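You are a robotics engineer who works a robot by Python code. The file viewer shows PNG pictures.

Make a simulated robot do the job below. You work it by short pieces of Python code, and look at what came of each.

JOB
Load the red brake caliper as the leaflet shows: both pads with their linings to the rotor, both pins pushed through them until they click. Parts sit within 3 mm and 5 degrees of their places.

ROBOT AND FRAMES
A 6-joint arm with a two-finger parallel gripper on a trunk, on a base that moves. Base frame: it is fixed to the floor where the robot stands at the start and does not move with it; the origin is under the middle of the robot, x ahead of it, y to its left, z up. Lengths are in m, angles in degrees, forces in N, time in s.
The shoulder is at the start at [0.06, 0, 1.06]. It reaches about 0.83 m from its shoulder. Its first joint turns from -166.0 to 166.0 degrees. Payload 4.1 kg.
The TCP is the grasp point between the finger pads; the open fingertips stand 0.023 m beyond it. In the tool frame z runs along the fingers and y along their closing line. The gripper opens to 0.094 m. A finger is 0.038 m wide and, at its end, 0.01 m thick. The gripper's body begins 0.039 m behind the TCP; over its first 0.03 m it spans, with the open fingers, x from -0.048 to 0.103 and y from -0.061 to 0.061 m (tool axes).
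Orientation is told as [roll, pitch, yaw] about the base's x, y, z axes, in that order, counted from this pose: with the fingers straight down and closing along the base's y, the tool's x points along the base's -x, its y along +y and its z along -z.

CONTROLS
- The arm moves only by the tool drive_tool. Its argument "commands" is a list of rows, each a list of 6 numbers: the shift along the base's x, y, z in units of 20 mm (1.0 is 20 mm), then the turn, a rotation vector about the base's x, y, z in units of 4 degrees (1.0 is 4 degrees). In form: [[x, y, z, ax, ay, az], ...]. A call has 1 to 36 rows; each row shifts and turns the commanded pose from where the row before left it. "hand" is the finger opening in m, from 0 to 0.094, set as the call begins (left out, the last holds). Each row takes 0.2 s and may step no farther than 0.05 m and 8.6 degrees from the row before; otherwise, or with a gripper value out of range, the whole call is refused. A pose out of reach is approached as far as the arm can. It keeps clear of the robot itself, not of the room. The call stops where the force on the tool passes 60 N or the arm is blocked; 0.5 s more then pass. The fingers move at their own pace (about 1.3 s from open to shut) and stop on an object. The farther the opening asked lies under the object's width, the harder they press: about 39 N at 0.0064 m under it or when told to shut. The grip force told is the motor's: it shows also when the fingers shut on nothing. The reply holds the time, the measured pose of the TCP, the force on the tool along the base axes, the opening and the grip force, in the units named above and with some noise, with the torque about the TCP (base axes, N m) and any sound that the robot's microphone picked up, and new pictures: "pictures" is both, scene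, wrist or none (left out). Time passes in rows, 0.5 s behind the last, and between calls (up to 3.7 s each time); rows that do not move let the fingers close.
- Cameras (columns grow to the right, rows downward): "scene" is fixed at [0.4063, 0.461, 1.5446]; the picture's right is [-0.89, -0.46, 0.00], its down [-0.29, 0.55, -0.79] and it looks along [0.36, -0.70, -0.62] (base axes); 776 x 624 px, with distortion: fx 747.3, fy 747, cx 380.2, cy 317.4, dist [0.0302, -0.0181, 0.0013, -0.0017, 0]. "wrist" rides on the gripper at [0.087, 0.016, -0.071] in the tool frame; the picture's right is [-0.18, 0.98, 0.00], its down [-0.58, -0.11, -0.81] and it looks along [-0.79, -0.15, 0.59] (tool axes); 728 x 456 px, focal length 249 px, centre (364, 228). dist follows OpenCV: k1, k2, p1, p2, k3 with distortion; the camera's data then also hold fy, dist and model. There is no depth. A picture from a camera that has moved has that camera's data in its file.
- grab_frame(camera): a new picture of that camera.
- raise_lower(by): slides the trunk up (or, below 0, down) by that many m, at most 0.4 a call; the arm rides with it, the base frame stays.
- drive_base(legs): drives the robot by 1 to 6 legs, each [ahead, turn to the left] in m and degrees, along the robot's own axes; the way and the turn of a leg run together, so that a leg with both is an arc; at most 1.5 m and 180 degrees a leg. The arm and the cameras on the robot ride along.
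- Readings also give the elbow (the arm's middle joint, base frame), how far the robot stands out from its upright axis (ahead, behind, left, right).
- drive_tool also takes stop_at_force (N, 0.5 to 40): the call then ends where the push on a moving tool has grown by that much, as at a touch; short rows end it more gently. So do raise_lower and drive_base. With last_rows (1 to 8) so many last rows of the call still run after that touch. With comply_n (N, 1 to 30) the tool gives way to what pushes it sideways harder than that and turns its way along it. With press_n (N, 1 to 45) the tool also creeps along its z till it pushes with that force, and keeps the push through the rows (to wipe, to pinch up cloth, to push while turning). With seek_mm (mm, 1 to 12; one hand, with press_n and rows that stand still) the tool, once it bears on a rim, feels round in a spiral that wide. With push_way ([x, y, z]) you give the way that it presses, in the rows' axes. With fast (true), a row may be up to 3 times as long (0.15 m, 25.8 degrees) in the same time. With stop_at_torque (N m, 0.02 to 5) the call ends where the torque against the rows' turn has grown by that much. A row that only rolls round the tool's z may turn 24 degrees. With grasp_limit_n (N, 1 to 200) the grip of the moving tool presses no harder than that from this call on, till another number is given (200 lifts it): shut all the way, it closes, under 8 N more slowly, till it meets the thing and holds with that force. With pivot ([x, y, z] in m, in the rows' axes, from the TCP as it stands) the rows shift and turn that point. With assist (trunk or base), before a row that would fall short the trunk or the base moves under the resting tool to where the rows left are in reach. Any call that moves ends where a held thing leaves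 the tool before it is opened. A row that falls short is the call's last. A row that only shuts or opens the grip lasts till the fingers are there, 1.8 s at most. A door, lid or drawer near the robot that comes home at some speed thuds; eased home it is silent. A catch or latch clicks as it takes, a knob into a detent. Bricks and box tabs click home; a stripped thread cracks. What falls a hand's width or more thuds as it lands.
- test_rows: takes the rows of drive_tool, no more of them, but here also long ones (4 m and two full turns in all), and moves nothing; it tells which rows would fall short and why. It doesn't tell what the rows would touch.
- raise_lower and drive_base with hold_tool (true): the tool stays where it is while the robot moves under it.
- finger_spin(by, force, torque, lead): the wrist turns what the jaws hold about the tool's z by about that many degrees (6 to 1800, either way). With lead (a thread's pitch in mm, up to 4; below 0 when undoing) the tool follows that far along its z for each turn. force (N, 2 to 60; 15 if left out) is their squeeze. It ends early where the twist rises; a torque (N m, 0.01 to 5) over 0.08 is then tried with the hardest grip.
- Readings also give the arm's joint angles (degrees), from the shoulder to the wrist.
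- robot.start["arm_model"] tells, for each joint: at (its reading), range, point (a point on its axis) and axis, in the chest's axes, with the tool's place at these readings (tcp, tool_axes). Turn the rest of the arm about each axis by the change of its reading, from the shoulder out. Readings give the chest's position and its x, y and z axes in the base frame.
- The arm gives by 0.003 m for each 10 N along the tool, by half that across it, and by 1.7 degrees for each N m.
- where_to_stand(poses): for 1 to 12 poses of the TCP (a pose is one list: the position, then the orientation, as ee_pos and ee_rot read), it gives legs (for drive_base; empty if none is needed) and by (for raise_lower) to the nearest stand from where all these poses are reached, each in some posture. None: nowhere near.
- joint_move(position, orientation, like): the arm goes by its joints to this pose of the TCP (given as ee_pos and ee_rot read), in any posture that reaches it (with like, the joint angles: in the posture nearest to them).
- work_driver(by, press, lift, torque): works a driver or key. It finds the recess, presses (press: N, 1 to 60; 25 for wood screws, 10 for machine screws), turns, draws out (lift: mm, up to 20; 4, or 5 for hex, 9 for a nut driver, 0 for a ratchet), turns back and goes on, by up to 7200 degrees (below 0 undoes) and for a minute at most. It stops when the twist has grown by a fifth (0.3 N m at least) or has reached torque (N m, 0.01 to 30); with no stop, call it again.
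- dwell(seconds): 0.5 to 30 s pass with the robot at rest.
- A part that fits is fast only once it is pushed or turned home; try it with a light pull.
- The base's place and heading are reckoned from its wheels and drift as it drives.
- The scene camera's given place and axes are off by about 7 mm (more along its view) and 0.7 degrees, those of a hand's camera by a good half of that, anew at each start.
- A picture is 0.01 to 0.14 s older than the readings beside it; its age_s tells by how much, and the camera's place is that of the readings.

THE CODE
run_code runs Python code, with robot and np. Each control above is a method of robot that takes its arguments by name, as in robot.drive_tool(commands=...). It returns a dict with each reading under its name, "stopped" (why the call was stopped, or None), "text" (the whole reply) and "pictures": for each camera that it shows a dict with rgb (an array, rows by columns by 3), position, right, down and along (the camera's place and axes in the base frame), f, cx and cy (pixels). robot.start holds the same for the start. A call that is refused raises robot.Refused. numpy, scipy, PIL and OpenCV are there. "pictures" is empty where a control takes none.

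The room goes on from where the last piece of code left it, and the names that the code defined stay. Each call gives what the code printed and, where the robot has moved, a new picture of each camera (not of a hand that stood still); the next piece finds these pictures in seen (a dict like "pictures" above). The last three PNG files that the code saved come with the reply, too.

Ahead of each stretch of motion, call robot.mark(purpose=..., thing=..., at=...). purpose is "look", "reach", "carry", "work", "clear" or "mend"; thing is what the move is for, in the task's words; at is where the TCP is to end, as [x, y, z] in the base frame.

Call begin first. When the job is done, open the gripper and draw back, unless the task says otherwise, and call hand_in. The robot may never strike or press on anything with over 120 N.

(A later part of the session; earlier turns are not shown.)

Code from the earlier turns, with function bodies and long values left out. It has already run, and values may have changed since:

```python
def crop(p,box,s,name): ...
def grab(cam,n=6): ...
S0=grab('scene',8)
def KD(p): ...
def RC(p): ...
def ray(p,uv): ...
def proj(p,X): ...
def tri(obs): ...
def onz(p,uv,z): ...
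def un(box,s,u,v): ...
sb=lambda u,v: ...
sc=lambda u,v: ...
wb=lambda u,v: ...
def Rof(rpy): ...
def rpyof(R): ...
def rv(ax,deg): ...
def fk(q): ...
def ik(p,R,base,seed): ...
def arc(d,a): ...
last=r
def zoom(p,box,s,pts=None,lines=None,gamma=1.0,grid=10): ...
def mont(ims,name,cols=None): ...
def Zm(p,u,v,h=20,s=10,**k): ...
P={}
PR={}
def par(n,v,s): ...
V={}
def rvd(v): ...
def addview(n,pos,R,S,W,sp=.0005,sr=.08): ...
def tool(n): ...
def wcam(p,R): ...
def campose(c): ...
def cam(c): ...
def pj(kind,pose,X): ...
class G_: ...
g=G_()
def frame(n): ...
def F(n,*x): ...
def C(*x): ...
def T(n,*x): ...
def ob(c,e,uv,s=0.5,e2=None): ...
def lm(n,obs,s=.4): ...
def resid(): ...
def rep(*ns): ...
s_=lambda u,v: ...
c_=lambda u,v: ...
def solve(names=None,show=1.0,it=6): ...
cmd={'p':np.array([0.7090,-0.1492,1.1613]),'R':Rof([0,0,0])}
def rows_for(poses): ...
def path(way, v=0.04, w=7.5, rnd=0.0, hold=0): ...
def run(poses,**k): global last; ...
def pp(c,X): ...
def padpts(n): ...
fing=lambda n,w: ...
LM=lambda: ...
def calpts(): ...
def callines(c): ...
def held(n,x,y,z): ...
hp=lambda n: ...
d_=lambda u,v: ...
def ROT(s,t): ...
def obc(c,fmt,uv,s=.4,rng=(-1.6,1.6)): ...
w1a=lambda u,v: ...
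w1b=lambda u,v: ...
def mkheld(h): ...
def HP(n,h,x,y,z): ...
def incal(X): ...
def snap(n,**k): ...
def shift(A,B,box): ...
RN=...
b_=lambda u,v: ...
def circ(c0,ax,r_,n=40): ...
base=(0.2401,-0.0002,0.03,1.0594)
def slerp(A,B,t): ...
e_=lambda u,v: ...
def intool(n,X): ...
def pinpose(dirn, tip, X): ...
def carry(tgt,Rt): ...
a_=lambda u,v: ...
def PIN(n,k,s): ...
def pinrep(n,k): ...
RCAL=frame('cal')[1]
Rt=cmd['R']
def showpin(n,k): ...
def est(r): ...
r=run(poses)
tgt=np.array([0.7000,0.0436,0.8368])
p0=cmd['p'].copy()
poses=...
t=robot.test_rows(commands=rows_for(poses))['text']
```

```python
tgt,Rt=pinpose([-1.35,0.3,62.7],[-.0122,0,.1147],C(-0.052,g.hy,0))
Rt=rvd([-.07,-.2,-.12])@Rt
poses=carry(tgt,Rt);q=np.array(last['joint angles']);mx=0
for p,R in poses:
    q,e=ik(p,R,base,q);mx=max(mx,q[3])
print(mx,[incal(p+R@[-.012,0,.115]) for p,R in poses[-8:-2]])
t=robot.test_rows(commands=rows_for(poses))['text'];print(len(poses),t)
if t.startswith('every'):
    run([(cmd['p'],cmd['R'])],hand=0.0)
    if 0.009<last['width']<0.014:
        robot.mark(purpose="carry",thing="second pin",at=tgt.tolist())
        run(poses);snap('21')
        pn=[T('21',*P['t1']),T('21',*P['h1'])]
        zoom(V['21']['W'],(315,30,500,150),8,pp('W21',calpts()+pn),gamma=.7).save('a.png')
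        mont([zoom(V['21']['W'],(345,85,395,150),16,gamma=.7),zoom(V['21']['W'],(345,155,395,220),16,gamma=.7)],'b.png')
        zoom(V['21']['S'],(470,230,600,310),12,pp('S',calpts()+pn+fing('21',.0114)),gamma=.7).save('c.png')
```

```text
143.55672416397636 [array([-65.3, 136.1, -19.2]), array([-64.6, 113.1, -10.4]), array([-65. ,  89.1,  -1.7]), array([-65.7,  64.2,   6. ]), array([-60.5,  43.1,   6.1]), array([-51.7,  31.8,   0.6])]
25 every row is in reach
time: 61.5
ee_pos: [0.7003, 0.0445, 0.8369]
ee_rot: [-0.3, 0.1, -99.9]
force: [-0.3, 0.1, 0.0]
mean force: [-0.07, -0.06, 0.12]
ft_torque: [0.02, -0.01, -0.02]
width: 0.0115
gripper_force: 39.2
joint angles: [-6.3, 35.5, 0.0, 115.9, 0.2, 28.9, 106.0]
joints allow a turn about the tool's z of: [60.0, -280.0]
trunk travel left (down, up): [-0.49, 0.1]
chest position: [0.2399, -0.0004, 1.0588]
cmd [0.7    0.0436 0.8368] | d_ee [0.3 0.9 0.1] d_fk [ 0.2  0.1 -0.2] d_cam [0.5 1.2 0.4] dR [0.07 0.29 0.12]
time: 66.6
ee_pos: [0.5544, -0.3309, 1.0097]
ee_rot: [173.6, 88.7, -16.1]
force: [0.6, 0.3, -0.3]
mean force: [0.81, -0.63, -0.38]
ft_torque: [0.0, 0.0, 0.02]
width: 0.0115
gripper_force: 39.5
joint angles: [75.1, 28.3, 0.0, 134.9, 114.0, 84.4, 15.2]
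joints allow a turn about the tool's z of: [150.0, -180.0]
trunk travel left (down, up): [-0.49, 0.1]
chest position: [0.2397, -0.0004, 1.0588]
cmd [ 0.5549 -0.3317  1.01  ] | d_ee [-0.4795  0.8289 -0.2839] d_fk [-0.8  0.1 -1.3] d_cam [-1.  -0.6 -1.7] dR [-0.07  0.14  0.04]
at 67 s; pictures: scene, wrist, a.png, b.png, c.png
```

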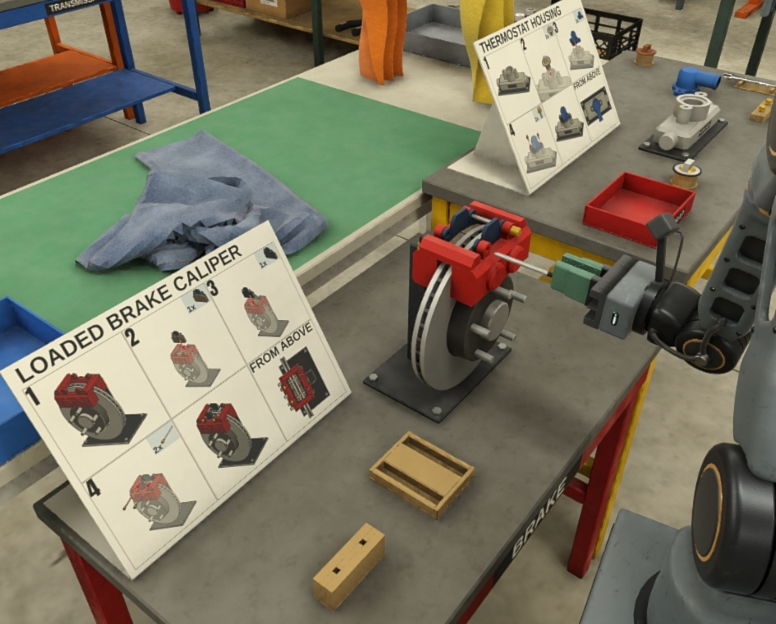

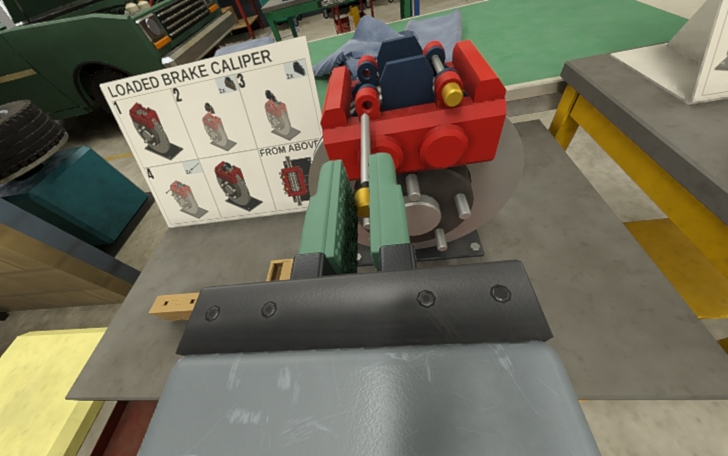

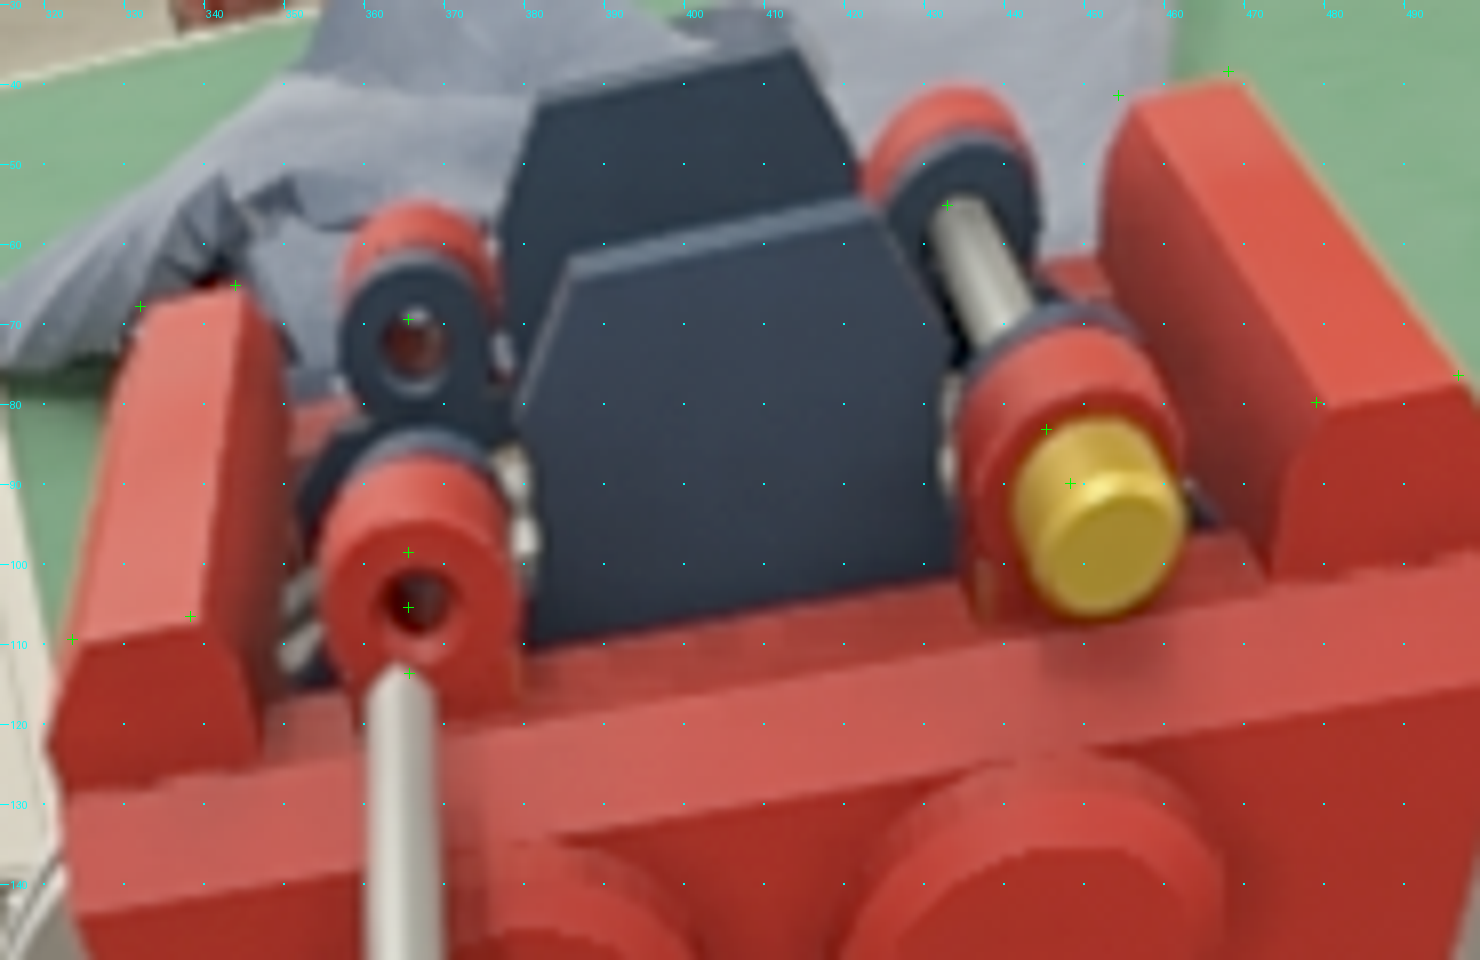

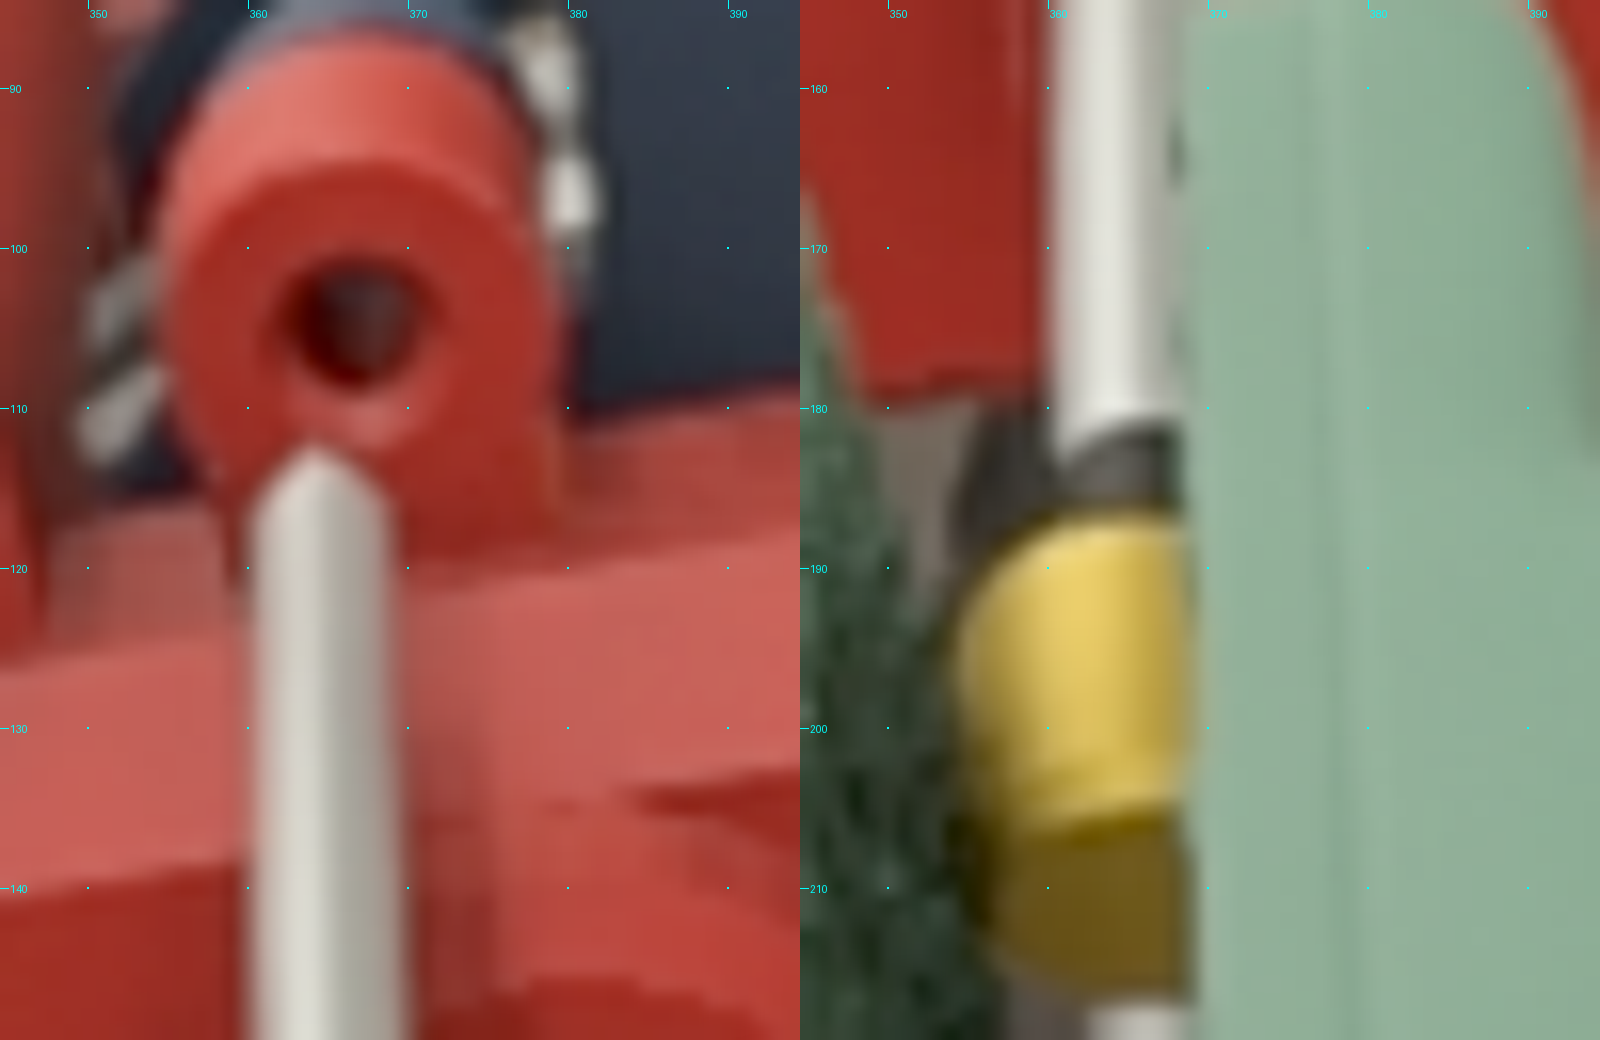

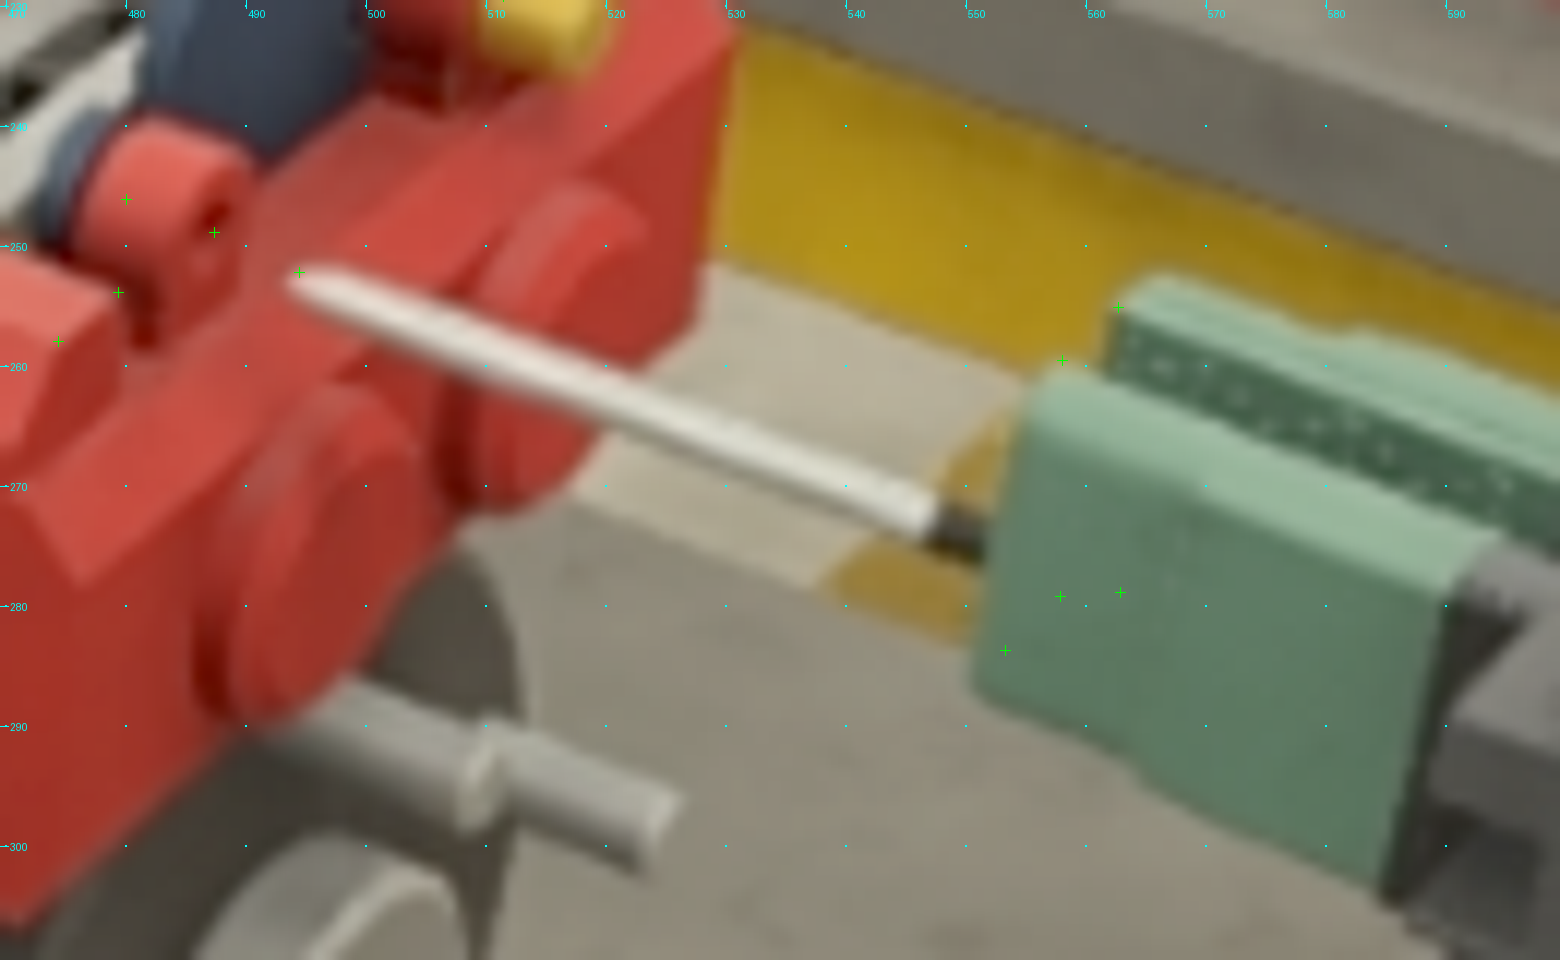

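```python
a_=lambda u,v:un((315,30),8,u,v)
PR['vT21']=(np.zeros(3),np.ones(3)*.0008)
for e,uv in [('C(g.xb,g.yt,g.zt)',(147,308)),('C(g.xb,g.yi,g.zt)',(243,285)),('C(-g.xb,g.yt,g.zt)',(80,640)),('C(-g.xb,g.yi,g.zt)',(202,620)),('C(g.xb,-g.yt,g.zt)',(1238,73)),('C(g.xb,-g.yi,g.zt)',(1130,101)),('C(-g.xb,-g.yt,g.zt)',(1467,378)),('C(-g.xb,-g.yi,g.zt)',(1327,407))]: ob('W21',e,a_(*uv),.5)
ob('W21','C(-g.xo,g.hy,0)',(366.7,106.3),.3)
ob('S',"T('21',g.fx,.0061,g.fz)",(562.4,254.8),.8);ob('S',"T('21',g.fx,-.0061,g.fz)",(557.8,259.7),.8)
par('h2',P['h1']+[.0004,0,.0004],[.0008,.0002,.0008]);par('t2',P['t1']+[0,0,.0004],[.003,.002,.001])
ob('W21',"T('21',*P['h2'])",(364.8,211.0));ob('W21',"T('21',*P['t2'])",(364.3,113.1));ob('S',"T('21',*P['t2'])",(493.6,252.7))
for uv in [(364.55,120),(364.85,135),(365.0,148)]: ob('W21',"T('21',*P['h2'])",uv,.3,"T('21',*P['t2'])")
for uv in [(510,259.5),(530,267.4),(549,275)]: ob('S',"T('21',*P['h2'])",uv,.3,"T('21',*P['t2'])")
solve(['h2','t2','vT21','vR21']);rep('h2','t2','vT21','vR21');pinrep('21','2')
print('pin 1 head top',incal(tri([(cam('W21'),a_(1108,556)),(cam('W19'),(366.8,212.6))])[0]))
```

```text
rms 0.2821099911587717 3
   W1 T('1',-g.fx,g.fy,g.fz) [-0.5  2.2]
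   S HP('4','hA',0,g.lt,g.lb) [-0.2 -1.2]
   W6 C(-g.xb,g.yi,g.zt) [ 0.9 -0.5]
h2 [-0.0112 -0.0006  0.015 ] +- [0.0004 0.0002 0.0004]
t2 [-0.0126 -0.0009  0.1153] +- [0.0004 0.0002 0.0006]
vT21 [0.0005 0.0008 0.0001] +- [0.0003 0.0002 0.0002]
vR21 [-0.0305 -0.033   0.0086] +- [0.0674 0.0692 0.0684]
head [-151.8   33.3   -1.9] tip [-51.5  34.   -0.9] yaw,elev [0.4  0.57]
pin 1 head top [-51.6 -32.7  -2. ]
at 67 s; pictures: none, as the robot has not moved
```

```python
R0=cmd['R'];tip0=cmd['p']+R0@P['t2']
Rt=rv(RCAL[:,2],-.35)@rv(RCAL[:,1],.35)@R0
ds=[.003,.006,.009,.012,.016,.02]+list(np.arange(.025,.0851,.005))+[.089,.092,.095,.097,.099,.101,.103,.1055]
poses=[(tip0+RCAL@[d,-.0014,.0011]-Rt@P['t2'],Rt) for d in ds]
robot.mark(purpose="work",thing="second pin",at=poses[-4][0].tolist())
r=run(poses,stop_at_force=22);print(r['stopped']);snap('22');pinrep('22','2');showpin('22','2')
```

```text
time: 72.3
ee_pos: [0.6537, -0.3484, 1.0119]
ee_rot: [-158.4, 89.2, 11.7]
force: [-11.9, 2.8, -4.8]
ft_torque: [0.05, 0.16, -0.02]
width: 0.0115
gripper_force: 39.4
joint angles: [60.5, 32.6, 0.0, 124.1, 127.4, 76.0, 18.6]
joints allow a turn about the tool's z of: [150.0, -190.0]
trunk travel left (down, up): [-0.49, 0.1]
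chest position: [0.2387, -0.0003, 1.0595]
heard: snap
cmd [ 0.6587 -0.3506  1.0118] | d_ee [-5.0433  2.166   0.1103] d_fk [-6.2  1.3 -1.5] d_cam [-6.9  0.5 -1.7] dR [0.38 0.33 0.1 ]
None
head [-52.2  31.9  -0.5] tip [48.  32.  -0.7] yaw,elev [ 0.06 -0.11]
at 72 s; pictures: scene, wrist, a.png, c.png
```

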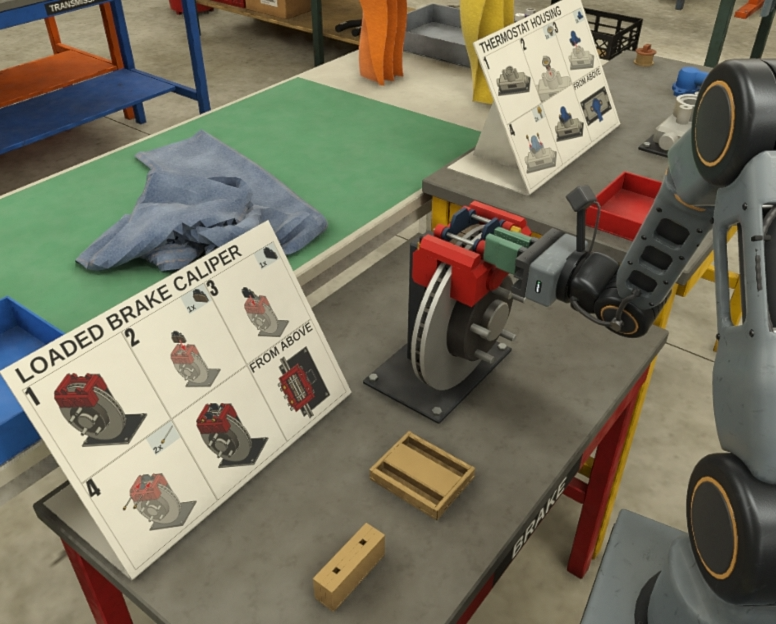

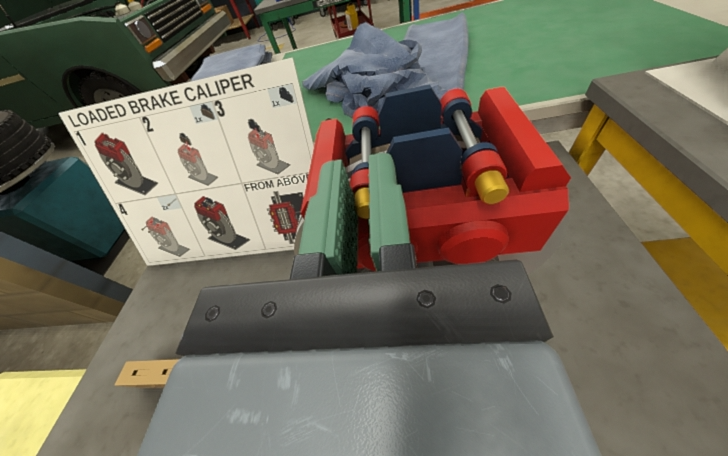

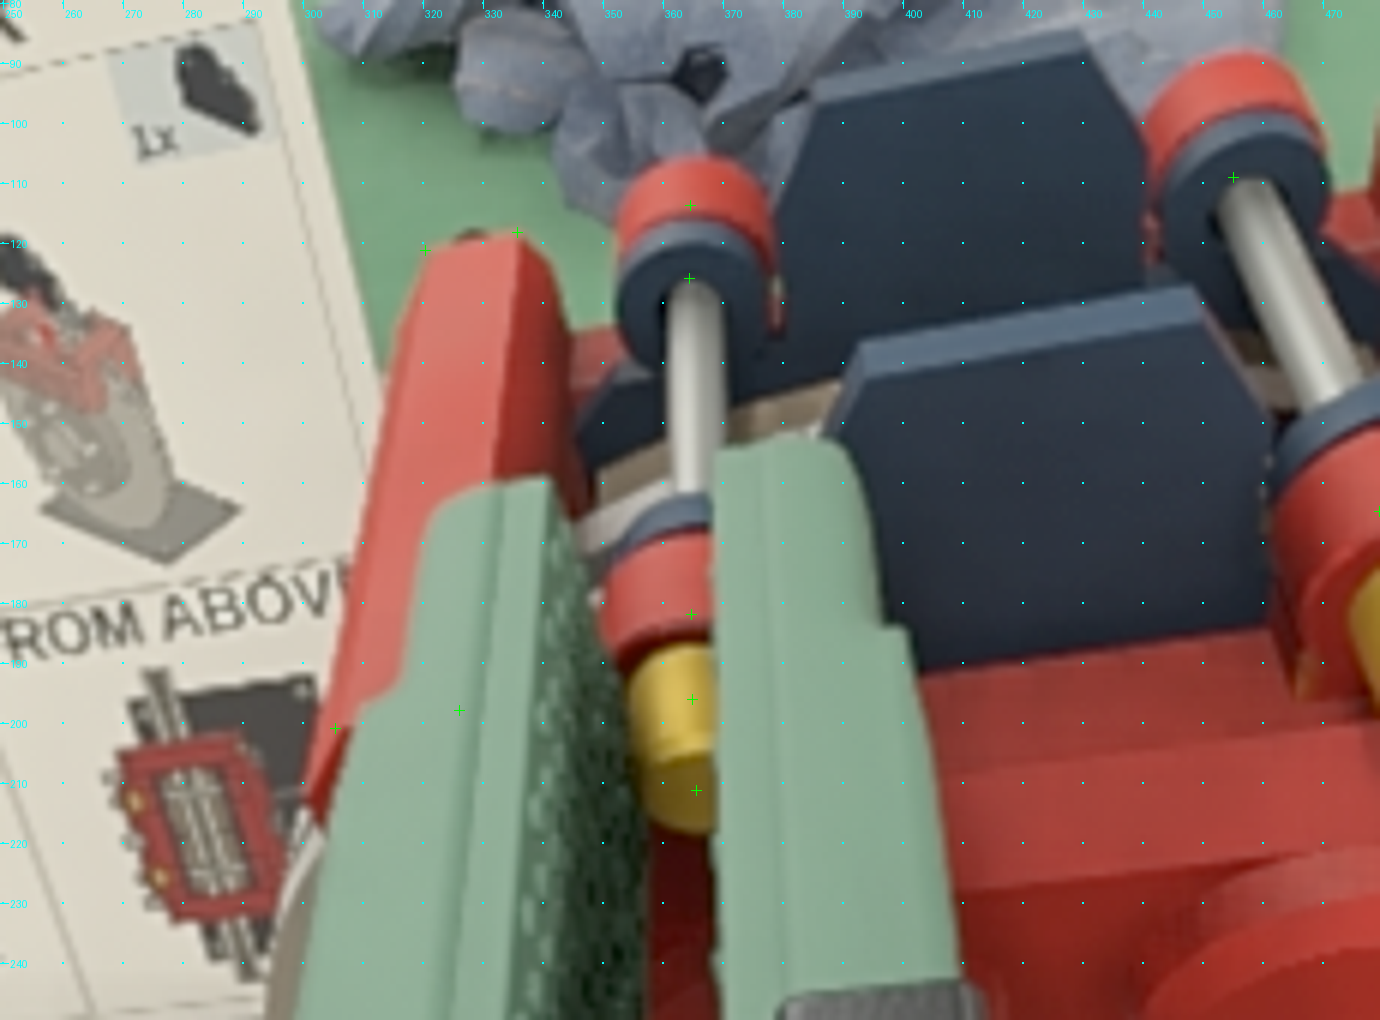

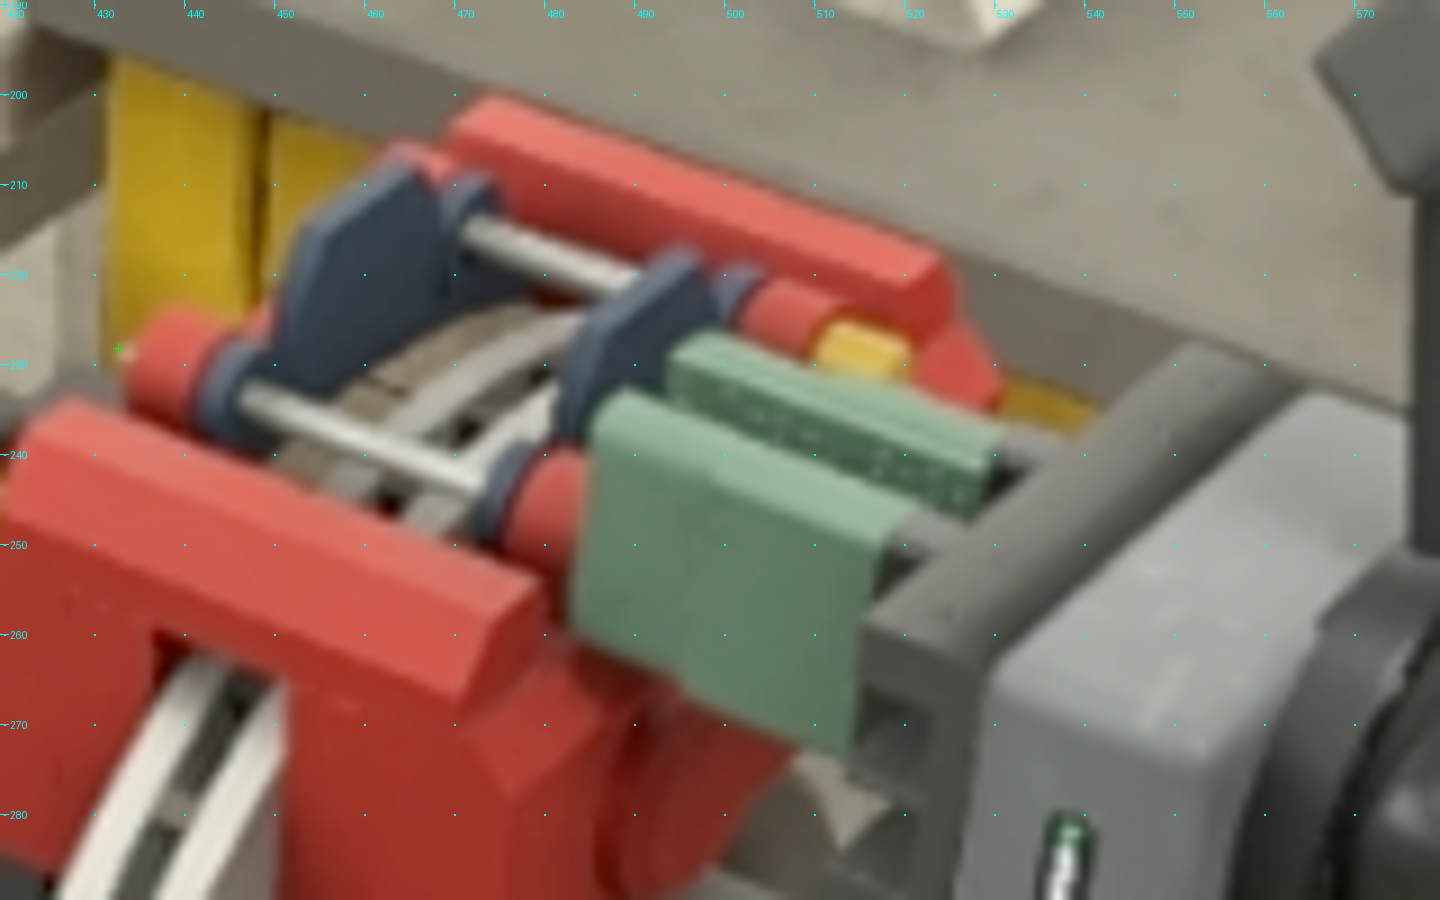

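```python
p0=cmd['p'].copy()
poses=[(p0+RCAL@[-d,0,-.0008],Rt) for d in [.004,.007,.0095,.0095,.0095,.0095]]
robot.mark(purpose="work",thing="second pin",at=poses[-1][0].tolist())
r=run(poses);snap('23');pinrep('23','2')
print(shift(V['22']['W'],V['23']['W'],(455,140,520,210)),shift(V['22']['W'],V['23']['W'],(354,186,372,222)))
```

```text
time: 73.6
ee_pos: [0.6536, -0.3483, 1.0117]
ee_rot: [-176.7, 89.2, -6.6]
force: [8.2, -3.5, -3.2]
mean force: [8.53, -2.54, -3.2]
ft_torque: [0.0, 0.05, -0.08]
width: 0.0115
gripper_force: 39.0
joint angles: [60.7, 32.5, 0.0, 124.4, 127.3, 76.6, 18.3]
joints allow a turn about the tool's z of: [150.0, -190.0]
trunk travel left (down, up): [-0.49, 0.1]
chest position: [0.2411, -0.0, 1.0592]
cmd [ 0.6494 -0.3489  1.011 ] | d_ee [4.2152 0.6322 0.7103] d_fk [ 3.8  1.1 -1. ] d_cam [ 2.8  0.3 -2. ] dR [0.16 0.16 0.12]
head [-51.9  33.2  -0.8] tip [48.4 33.4 -0.6] yaw,elev [0.11 0.11]
[0.056  0.2847] [0.017  0.0072]
at 74 s; pictures: scene, wrist
```

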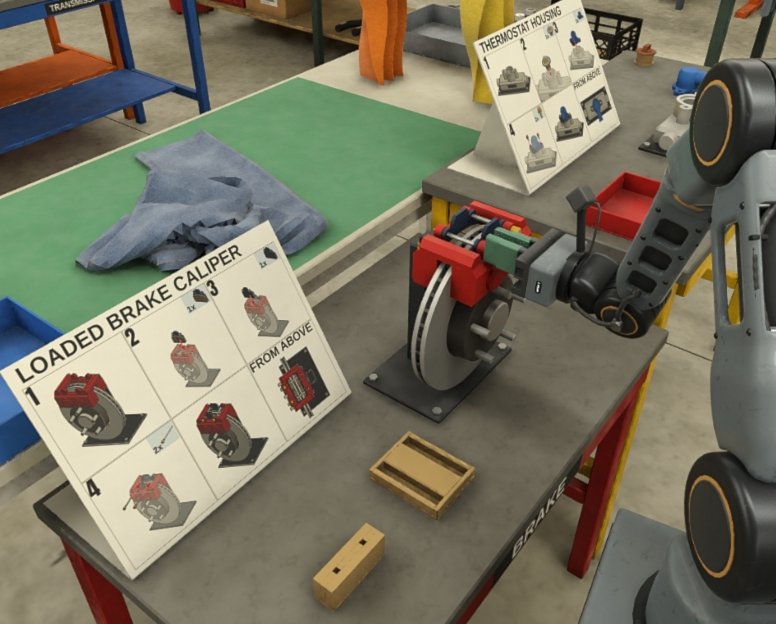

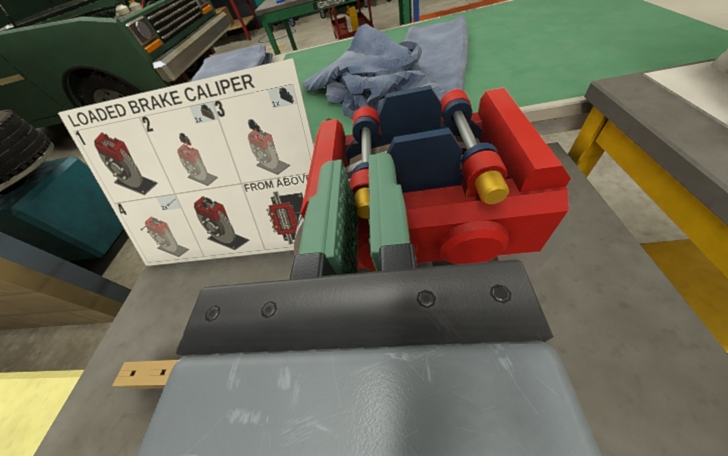

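```python
p0=cmd['p'].copy();tgt=p0+RCAL@[-.12,-.02,.05]
poses=path([(p0+RCAL@[-.035,0,.003],Rt),(tgt,Rt)],v=.035,rnd=.5)
t=robot.test_rows(commands=rows_for(poses))['text'];print(t)
robot.mark(purpose="clear",thing="second pin",at=tgt.tolist())
run([(cmd['p'],cmd['R'])],hand=0.025)
run(poses,hand=0.094);snap('24')
zoom(V['24']['W'],(280,60,480,220),7,gamma=.7,grid=0).save('a.png')
zoom(V['24']['S'],(405,190,545,310),10,gamma=.7,grid=0).save('b.png')
print('tray',shift(S0,V['24']['S'],(425,508,455,525)),'block',shift(S0,V['24']['S'],(308,578,350,615)),'leaflet',shift(S0,V['24']['S'],(50,300,300,500)))
```

```text
every row is in reach
time: 75.2
ee_pos: [0.6538, -0.3483, 1.0116]
ee_rot: [-175.6, 88.9, -5.4]
force: [0.1, 0.3, 0.7]
mean force: [-0.47, 0.03, -0.44]
ft_torque: [0.0, -0.02, -0.02]
width: 0.0252
gripper_force: 0.1
joint angles: [60.6, 32.7, 0.0, 124.1, 127.3, 76.6, 18.3]
joints allow a turn about the tool's z of: [150.0, -190.0]
trunk travel left (down, up): [-0.49, 0.1]
chest position: [0.2389, 0.001, 1.0588]
cmd [ 0.6494 -0.3489  1.011 ] | d_ee [4.4152 0.6322 0.6103] d_fk [ 2.8  1.3 -1. ] d_cam [ 3.   0.3 -2.1] dR [ 0.12 -0.01  0.21]
time: 76.8
ee_pos: [0.5273, -0.3463, 1.0618]
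ee_rot: [-174.6, 89.0, -4.8]
force: [-0.6, 0.3, 0.3]
ft_torque: [0.02, -0.01, 0.03]
width: 0.094
gripper_force: 0.1
joint angles: [80.4, 19.0, 0.0, 134.2, 108.1, 82.1, 25.4]
joints allow a turn about the tool's z of: [140.0, -190.0]
trunk travel left (down, up): [-0.49, 0.1]
chest position: [0.2388, 0.001, 1.0588]
cmd [ 0.5277 -0.348   1.061 ] | d_ee [-0.4331  1.6972  0.8103] d_fk [-1.6  2.4 -0.3] d_cam [-0.4  0.6 -0.3] dR [ 0.13  0.1  -0.06]
tray [-0.2525 -0.7087] block [-0.2312 -0.0868] leaflet [-0.0201 -0.0173]
at 77 s; pictures: scene, wrist, a.png, b.png
```

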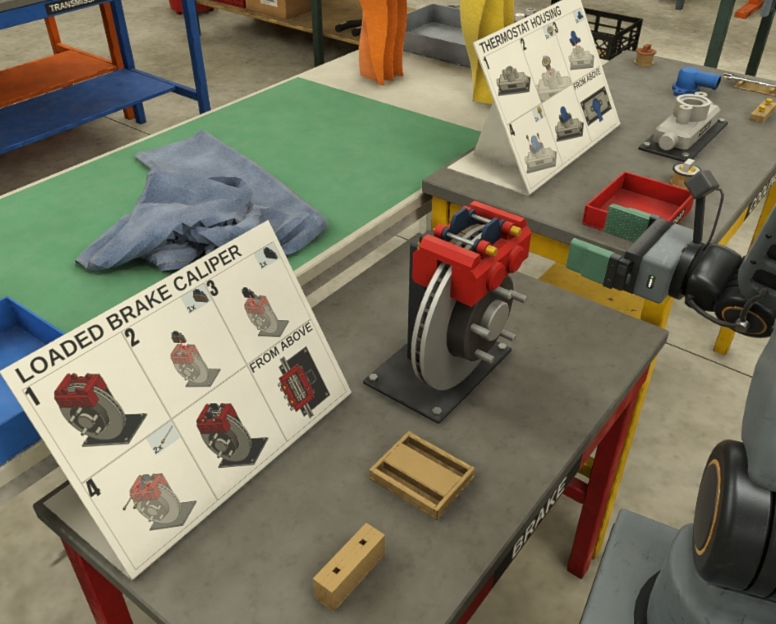

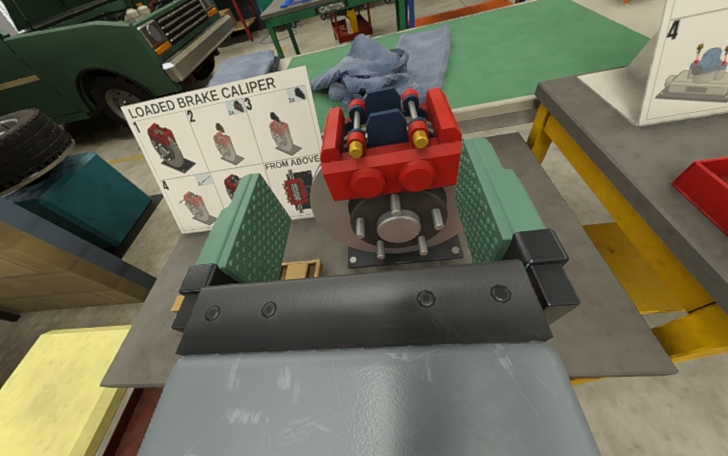

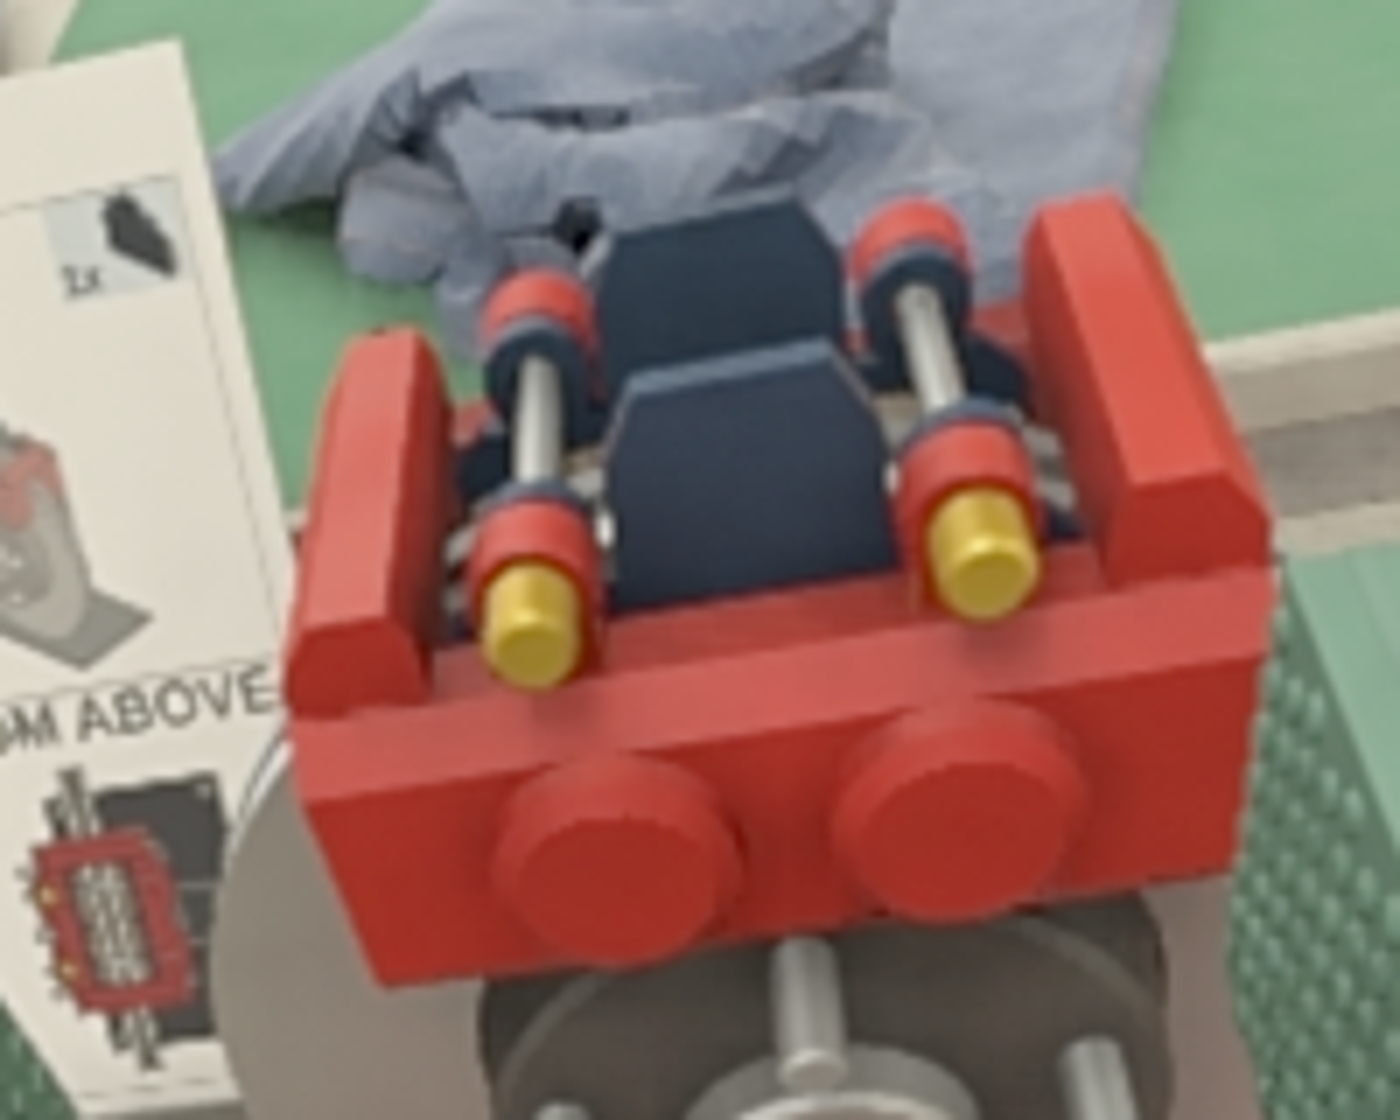

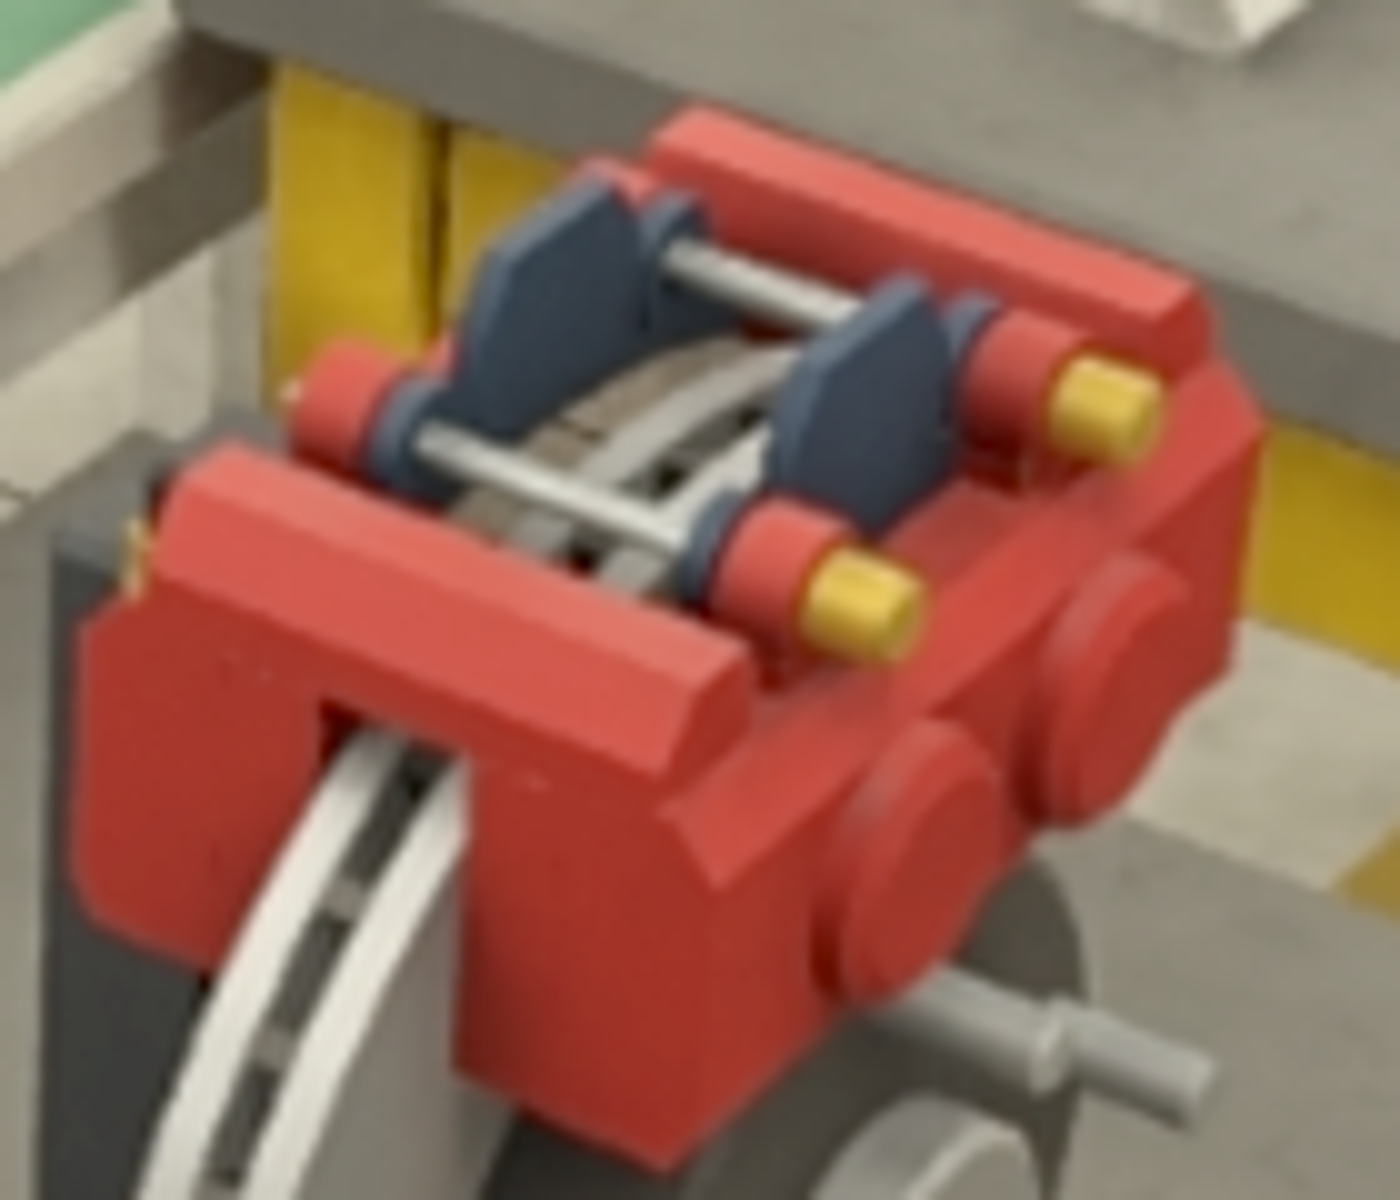

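Request:
hand_in()

```text
Handed in.
```

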